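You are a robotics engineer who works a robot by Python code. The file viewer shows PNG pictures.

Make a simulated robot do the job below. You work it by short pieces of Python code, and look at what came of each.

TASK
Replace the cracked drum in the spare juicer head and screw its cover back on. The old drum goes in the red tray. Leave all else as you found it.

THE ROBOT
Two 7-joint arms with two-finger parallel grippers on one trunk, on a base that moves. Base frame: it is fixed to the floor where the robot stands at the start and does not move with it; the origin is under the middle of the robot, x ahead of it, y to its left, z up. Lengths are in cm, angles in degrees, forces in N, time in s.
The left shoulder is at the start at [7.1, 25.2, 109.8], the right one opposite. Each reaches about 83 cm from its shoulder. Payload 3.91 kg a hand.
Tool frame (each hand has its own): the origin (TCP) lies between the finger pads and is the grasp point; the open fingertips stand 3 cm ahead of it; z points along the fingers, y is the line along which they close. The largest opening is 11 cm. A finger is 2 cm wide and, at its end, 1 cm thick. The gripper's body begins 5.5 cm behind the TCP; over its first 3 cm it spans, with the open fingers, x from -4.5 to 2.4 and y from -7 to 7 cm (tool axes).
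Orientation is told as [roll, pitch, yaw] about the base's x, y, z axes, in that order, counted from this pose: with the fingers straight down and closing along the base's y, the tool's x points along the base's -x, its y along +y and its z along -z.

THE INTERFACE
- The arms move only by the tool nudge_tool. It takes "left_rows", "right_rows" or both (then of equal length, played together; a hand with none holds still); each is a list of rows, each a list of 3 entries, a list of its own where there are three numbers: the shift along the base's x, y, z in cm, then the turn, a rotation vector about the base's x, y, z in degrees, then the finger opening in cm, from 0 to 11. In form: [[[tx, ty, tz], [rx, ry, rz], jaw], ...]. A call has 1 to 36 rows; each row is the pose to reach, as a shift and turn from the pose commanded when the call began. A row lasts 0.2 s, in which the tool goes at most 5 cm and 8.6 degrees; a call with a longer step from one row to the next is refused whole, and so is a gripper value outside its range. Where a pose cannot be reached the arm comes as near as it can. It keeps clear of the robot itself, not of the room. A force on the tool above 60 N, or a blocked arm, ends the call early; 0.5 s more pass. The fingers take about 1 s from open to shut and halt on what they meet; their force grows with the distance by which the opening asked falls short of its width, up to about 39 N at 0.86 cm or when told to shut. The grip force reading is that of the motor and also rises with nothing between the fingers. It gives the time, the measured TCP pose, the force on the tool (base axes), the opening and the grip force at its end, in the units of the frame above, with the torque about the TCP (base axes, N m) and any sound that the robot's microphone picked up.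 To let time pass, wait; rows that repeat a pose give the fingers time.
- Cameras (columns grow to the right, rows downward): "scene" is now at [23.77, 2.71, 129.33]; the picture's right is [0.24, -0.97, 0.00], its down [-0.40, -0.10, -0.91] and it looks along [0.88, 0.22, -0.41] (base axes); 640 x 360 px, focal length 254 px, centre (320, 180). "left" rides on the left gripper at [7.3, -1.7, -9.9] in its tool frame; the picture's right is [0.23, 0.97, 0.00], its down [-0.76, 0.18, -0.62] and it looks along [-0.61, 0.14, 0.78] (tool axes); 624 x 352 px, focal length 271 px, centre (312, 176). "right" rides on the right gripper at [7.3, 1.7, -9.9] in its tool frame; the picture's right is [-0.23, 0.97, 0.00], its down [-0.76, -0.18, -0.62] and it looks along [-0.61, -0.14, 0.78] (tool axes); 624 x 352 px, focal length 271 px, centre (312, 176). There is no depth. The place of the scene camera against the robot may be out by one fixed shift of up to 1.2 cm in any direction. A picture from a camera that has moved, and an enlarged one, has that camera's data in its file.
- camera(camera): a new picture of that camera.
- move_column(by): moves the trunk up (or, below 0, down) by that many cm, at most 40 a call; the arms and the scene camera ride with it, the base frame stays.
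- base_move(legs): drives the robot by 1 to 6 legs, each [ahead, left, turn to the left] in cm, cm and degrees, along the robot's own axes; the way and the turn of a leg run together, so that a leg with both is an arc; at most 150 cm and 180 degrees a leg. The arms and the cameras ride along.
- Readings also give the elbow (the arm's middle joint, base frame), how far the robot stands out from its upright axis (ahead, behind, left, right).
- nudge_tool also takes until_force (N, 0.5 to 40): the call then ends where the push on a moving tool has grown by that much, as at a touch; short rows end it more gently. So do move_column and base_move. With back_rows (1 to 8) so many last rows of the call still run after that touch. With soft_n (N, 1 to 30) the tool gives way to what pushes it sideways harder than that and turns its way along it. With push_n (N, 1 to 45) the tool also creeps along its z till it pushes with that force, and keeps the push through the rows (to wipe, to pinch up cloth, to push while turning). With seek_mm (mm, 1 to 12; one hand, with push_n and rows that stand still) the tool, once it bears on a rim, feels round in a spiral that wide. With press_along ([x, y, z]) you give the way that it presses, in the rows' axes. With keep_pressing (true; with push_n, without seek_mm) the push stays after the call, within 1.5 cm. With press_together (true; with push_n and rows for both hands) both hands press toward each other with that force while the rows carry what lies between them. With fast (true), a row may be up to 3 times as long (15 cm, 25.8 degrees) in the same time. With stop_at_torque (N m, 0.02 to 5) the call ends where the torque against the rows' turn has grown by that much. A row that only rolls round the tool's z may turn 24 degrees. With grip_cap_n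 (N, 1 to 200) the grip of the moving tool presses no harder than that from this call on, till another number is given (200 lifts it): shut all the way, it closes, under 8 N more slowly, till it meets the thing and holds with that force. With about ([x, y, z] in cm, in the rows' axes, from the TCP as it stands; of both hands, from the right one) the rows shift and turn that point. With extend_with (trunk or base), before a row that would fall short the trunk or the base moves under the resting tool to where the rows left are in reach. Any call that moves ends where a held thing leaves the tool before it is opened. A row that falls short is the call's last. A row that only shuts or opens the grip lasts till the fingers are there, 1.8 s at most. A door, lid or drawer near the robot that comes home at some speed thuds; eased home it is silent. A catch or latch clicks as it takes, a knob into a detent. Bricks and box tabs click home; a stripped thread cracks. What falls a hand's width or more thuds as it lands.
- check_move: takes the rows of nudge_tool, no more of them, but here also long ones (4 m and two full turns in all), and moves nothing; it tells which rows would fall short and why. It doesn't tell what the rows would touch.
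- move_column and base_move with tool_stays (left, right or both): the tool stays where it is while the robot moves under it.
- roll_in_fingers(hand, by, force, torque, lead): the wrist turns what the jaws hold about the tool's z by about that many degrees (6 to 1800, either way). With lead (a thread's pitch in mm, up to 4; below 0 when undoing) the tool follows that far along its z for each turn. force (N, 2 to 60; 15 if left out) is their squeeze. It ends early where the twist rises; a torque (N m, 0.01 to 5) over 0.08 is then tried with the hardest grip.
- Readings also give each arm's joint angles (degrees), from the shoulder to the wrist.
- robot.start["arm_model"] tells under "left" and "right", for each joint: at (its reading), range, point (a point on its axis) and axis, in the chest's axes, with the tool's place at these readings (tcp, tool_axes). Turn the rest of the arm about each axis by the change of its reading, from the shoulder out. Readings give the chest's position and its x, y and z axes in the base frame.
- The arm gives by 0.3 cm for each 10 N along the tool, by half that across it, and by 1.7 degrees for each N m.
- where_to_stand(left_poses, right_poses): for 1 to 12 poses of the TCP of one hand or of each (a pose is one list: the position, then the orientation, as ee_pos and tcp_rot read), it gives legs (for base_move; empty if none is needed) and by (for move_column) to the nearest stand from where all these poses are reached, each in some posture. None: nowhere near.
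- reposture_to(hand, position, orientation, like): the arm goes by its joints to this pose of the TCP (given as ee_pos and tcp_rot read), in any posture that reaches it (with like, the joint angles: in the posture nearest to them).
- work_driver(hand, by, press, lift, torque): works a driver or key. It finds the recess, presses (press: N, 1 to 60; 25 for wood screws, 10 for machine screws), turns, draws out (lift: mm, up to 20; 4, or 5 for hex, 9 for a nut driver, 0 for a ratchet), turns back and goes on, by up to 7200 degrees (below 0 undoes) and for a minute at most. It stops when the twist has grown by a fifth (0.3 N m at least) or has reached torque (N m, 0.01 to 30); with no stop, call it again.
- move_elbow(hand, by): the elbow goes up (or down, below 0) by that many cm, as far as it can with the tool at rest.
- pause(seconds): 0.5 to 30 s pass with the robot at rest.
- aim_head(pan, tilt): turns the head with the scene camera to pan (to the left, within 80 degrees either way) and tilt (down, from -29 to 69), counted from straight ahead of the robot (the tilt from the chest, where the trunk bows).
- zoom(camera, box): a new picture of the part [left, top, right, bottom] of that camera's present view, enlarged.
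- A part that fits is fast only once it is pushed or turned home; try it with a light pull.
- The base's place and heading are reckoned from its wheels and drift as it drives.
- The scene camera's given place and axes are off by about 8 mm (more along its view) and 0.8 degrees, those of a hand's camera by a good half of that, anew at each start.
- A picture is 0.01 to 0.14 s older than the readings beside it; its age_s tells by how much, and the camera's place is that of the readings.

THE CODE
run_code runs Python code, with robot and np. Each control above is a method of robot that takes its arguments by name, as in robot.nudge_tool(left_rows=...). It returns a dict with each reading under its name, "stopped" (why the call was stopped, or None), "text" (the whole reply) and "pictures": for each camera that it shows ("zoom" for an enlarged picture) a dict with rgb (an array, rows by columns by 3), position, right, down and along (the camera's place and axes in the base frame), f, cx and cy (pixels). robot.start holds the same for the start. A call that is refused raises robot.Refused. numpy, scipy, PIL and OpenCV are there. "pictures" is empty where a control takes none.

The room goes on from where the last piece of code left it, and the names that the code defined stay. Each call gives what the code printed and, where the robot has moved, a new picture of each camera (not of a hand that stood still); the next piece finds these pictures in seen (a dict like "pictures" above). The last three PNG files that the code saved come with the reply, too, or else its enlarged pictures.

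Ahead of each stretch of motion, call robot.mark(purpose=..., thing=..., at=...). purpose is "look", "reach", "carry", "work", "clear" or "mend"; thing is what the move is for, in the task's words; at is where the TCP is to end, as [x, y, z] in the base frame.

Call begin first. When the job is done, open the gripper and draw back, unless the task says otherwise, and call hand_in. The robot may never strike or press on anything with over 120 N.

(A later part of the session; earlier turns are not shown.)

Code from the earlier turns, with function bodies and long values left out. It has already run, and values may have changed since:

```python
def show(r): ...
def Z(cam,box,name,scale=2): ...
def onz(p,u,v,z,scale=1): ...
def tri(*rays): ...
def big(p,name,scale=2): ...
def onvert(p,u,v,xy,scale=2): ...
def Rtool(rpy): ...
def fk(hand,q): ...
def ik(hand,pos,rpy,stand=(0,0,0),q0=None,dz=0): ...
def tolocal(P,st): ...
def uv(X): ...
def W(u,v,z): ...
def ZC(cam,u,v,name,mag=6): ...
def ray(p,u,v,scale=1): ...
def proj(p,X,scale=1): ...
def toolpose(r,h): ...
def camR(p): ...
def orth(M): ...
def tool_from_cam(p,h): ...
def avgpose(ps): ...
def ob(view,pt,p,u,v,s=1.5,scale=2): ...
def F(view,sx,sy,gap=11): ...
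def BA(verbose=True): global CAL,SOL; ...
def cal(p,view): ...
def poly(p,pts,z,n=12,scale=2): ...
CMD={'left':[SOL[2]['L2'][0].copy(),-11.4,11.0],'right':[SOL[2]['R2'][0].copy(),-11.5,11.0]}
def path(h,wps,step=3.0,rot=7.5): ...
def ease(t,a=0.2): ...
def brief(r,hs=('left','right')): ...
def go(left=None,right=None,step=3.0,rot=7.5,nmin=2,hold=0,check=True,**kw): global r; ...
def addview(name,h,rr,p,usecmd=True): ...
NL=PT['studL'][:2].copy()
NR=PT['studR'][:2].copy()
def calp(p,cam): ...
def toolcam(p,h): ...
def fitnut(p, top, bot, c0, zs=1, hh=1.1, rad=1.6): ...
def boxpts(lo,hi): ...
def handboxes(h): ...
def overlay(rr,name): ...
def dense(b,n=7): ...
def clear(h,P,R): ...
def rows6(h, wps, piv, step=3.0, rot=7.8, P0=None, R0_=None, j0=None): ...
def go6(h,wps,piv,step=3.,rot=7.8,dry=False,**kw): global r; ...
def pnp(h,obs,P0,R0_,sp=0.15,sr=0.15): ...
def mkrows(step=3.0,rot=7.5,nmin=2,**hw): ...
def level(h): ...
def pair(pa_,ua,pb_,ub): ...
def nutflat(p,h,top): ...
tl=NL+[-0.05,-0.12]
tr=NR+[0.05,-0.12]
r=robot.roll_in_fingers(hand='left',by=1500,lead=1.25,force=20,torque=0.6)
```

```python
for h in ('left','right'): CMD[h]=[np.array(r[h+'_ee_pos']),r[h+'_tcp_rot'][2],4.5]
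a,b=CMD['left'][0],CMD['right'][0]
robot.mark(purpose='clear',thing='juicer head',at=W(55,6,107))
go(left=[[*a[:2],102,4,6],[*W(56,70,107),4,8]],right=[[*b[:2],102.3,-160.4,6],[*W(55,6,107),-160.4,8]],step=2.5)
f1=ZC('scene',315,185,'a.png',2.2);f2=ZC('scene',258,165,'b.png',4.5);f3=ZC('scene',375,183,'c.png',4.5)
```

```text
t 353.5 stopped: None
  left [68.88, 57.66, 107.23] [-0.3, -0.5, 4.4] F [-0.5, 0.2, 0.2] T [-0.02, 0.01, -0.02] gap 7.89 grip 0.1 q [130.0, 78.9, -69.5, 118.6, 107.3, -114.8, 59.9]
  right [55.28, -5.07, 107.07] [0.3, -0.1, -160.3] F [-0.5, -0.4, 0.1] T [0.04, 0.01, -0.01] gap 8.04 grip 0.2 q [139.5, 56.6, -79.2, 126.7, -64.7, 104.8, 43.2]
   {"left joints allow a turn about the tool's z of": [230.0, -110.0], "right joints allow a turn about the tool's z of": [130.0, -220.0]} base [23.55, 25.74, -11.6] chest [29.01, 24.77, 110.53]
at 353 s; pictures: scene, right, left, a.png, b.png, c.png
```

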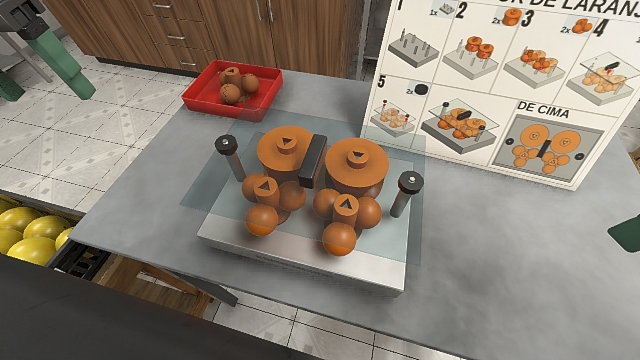

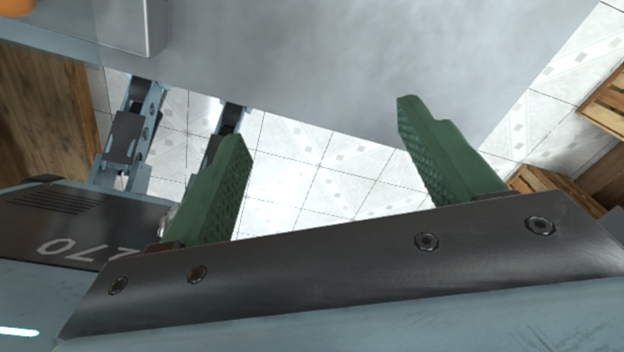

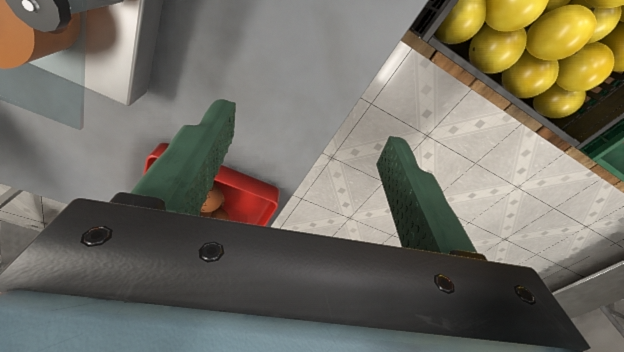

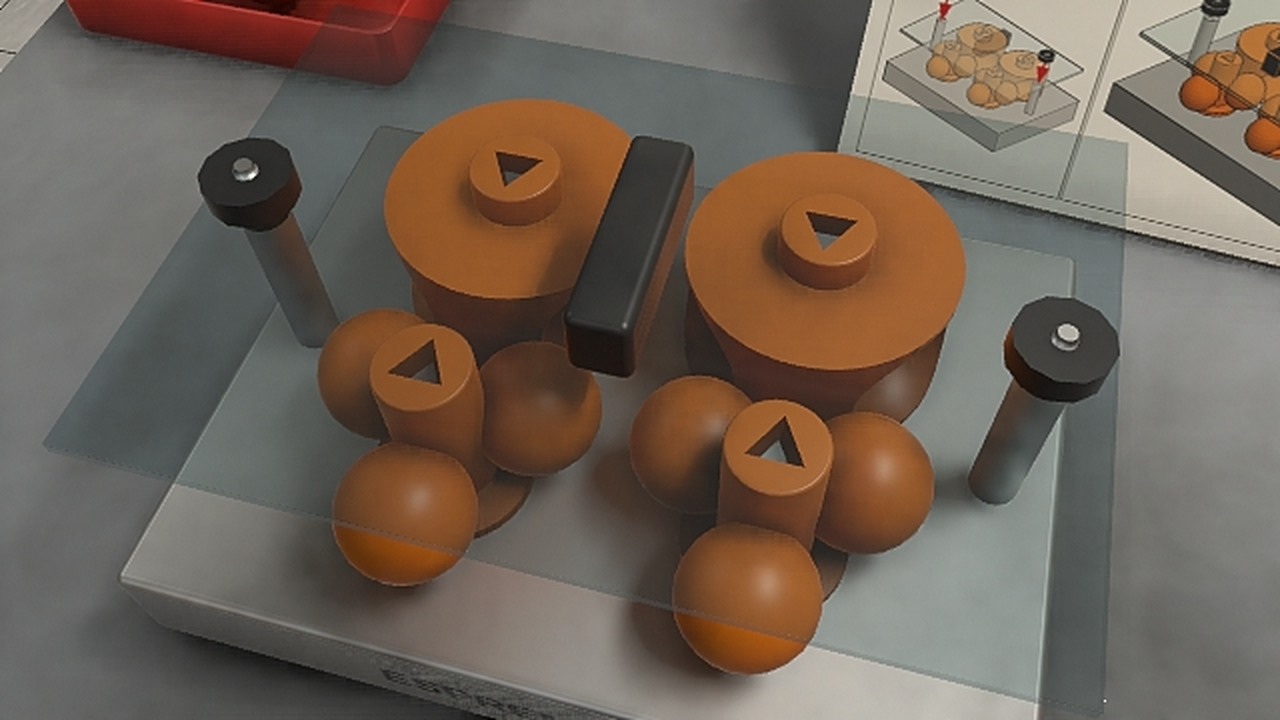

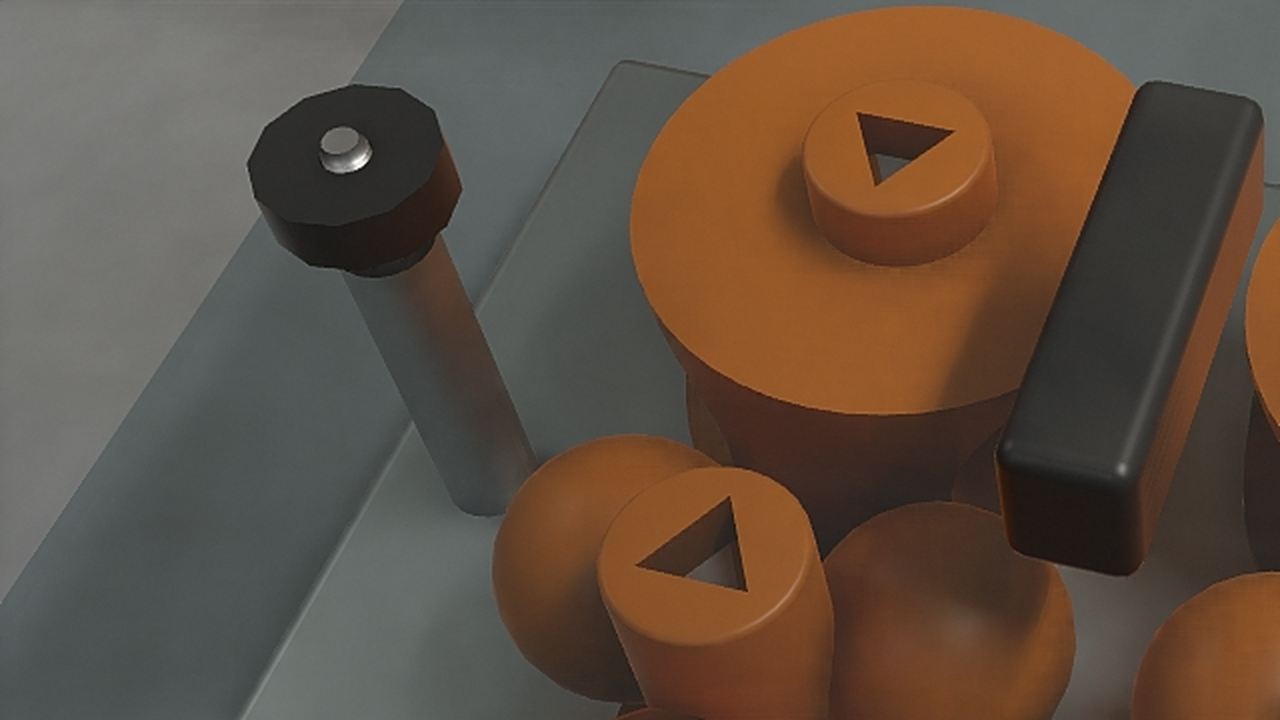

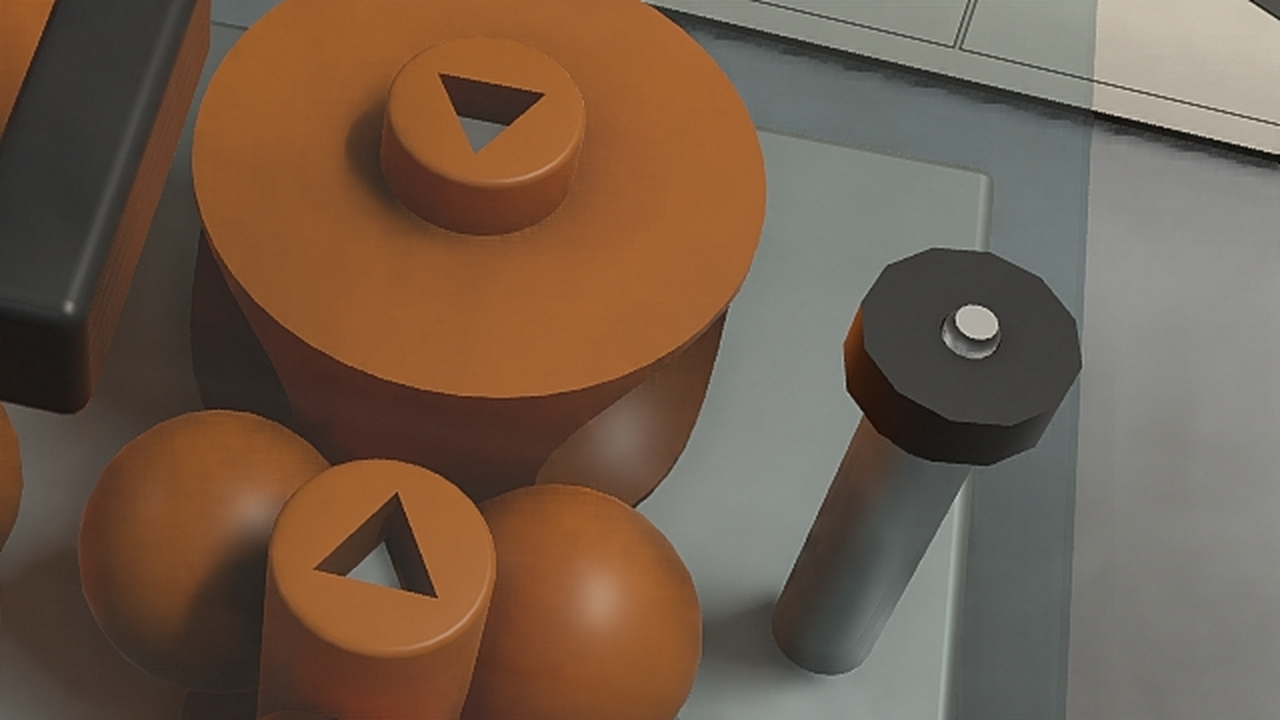

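Request:
hand_in()

```text
Handed in.
```

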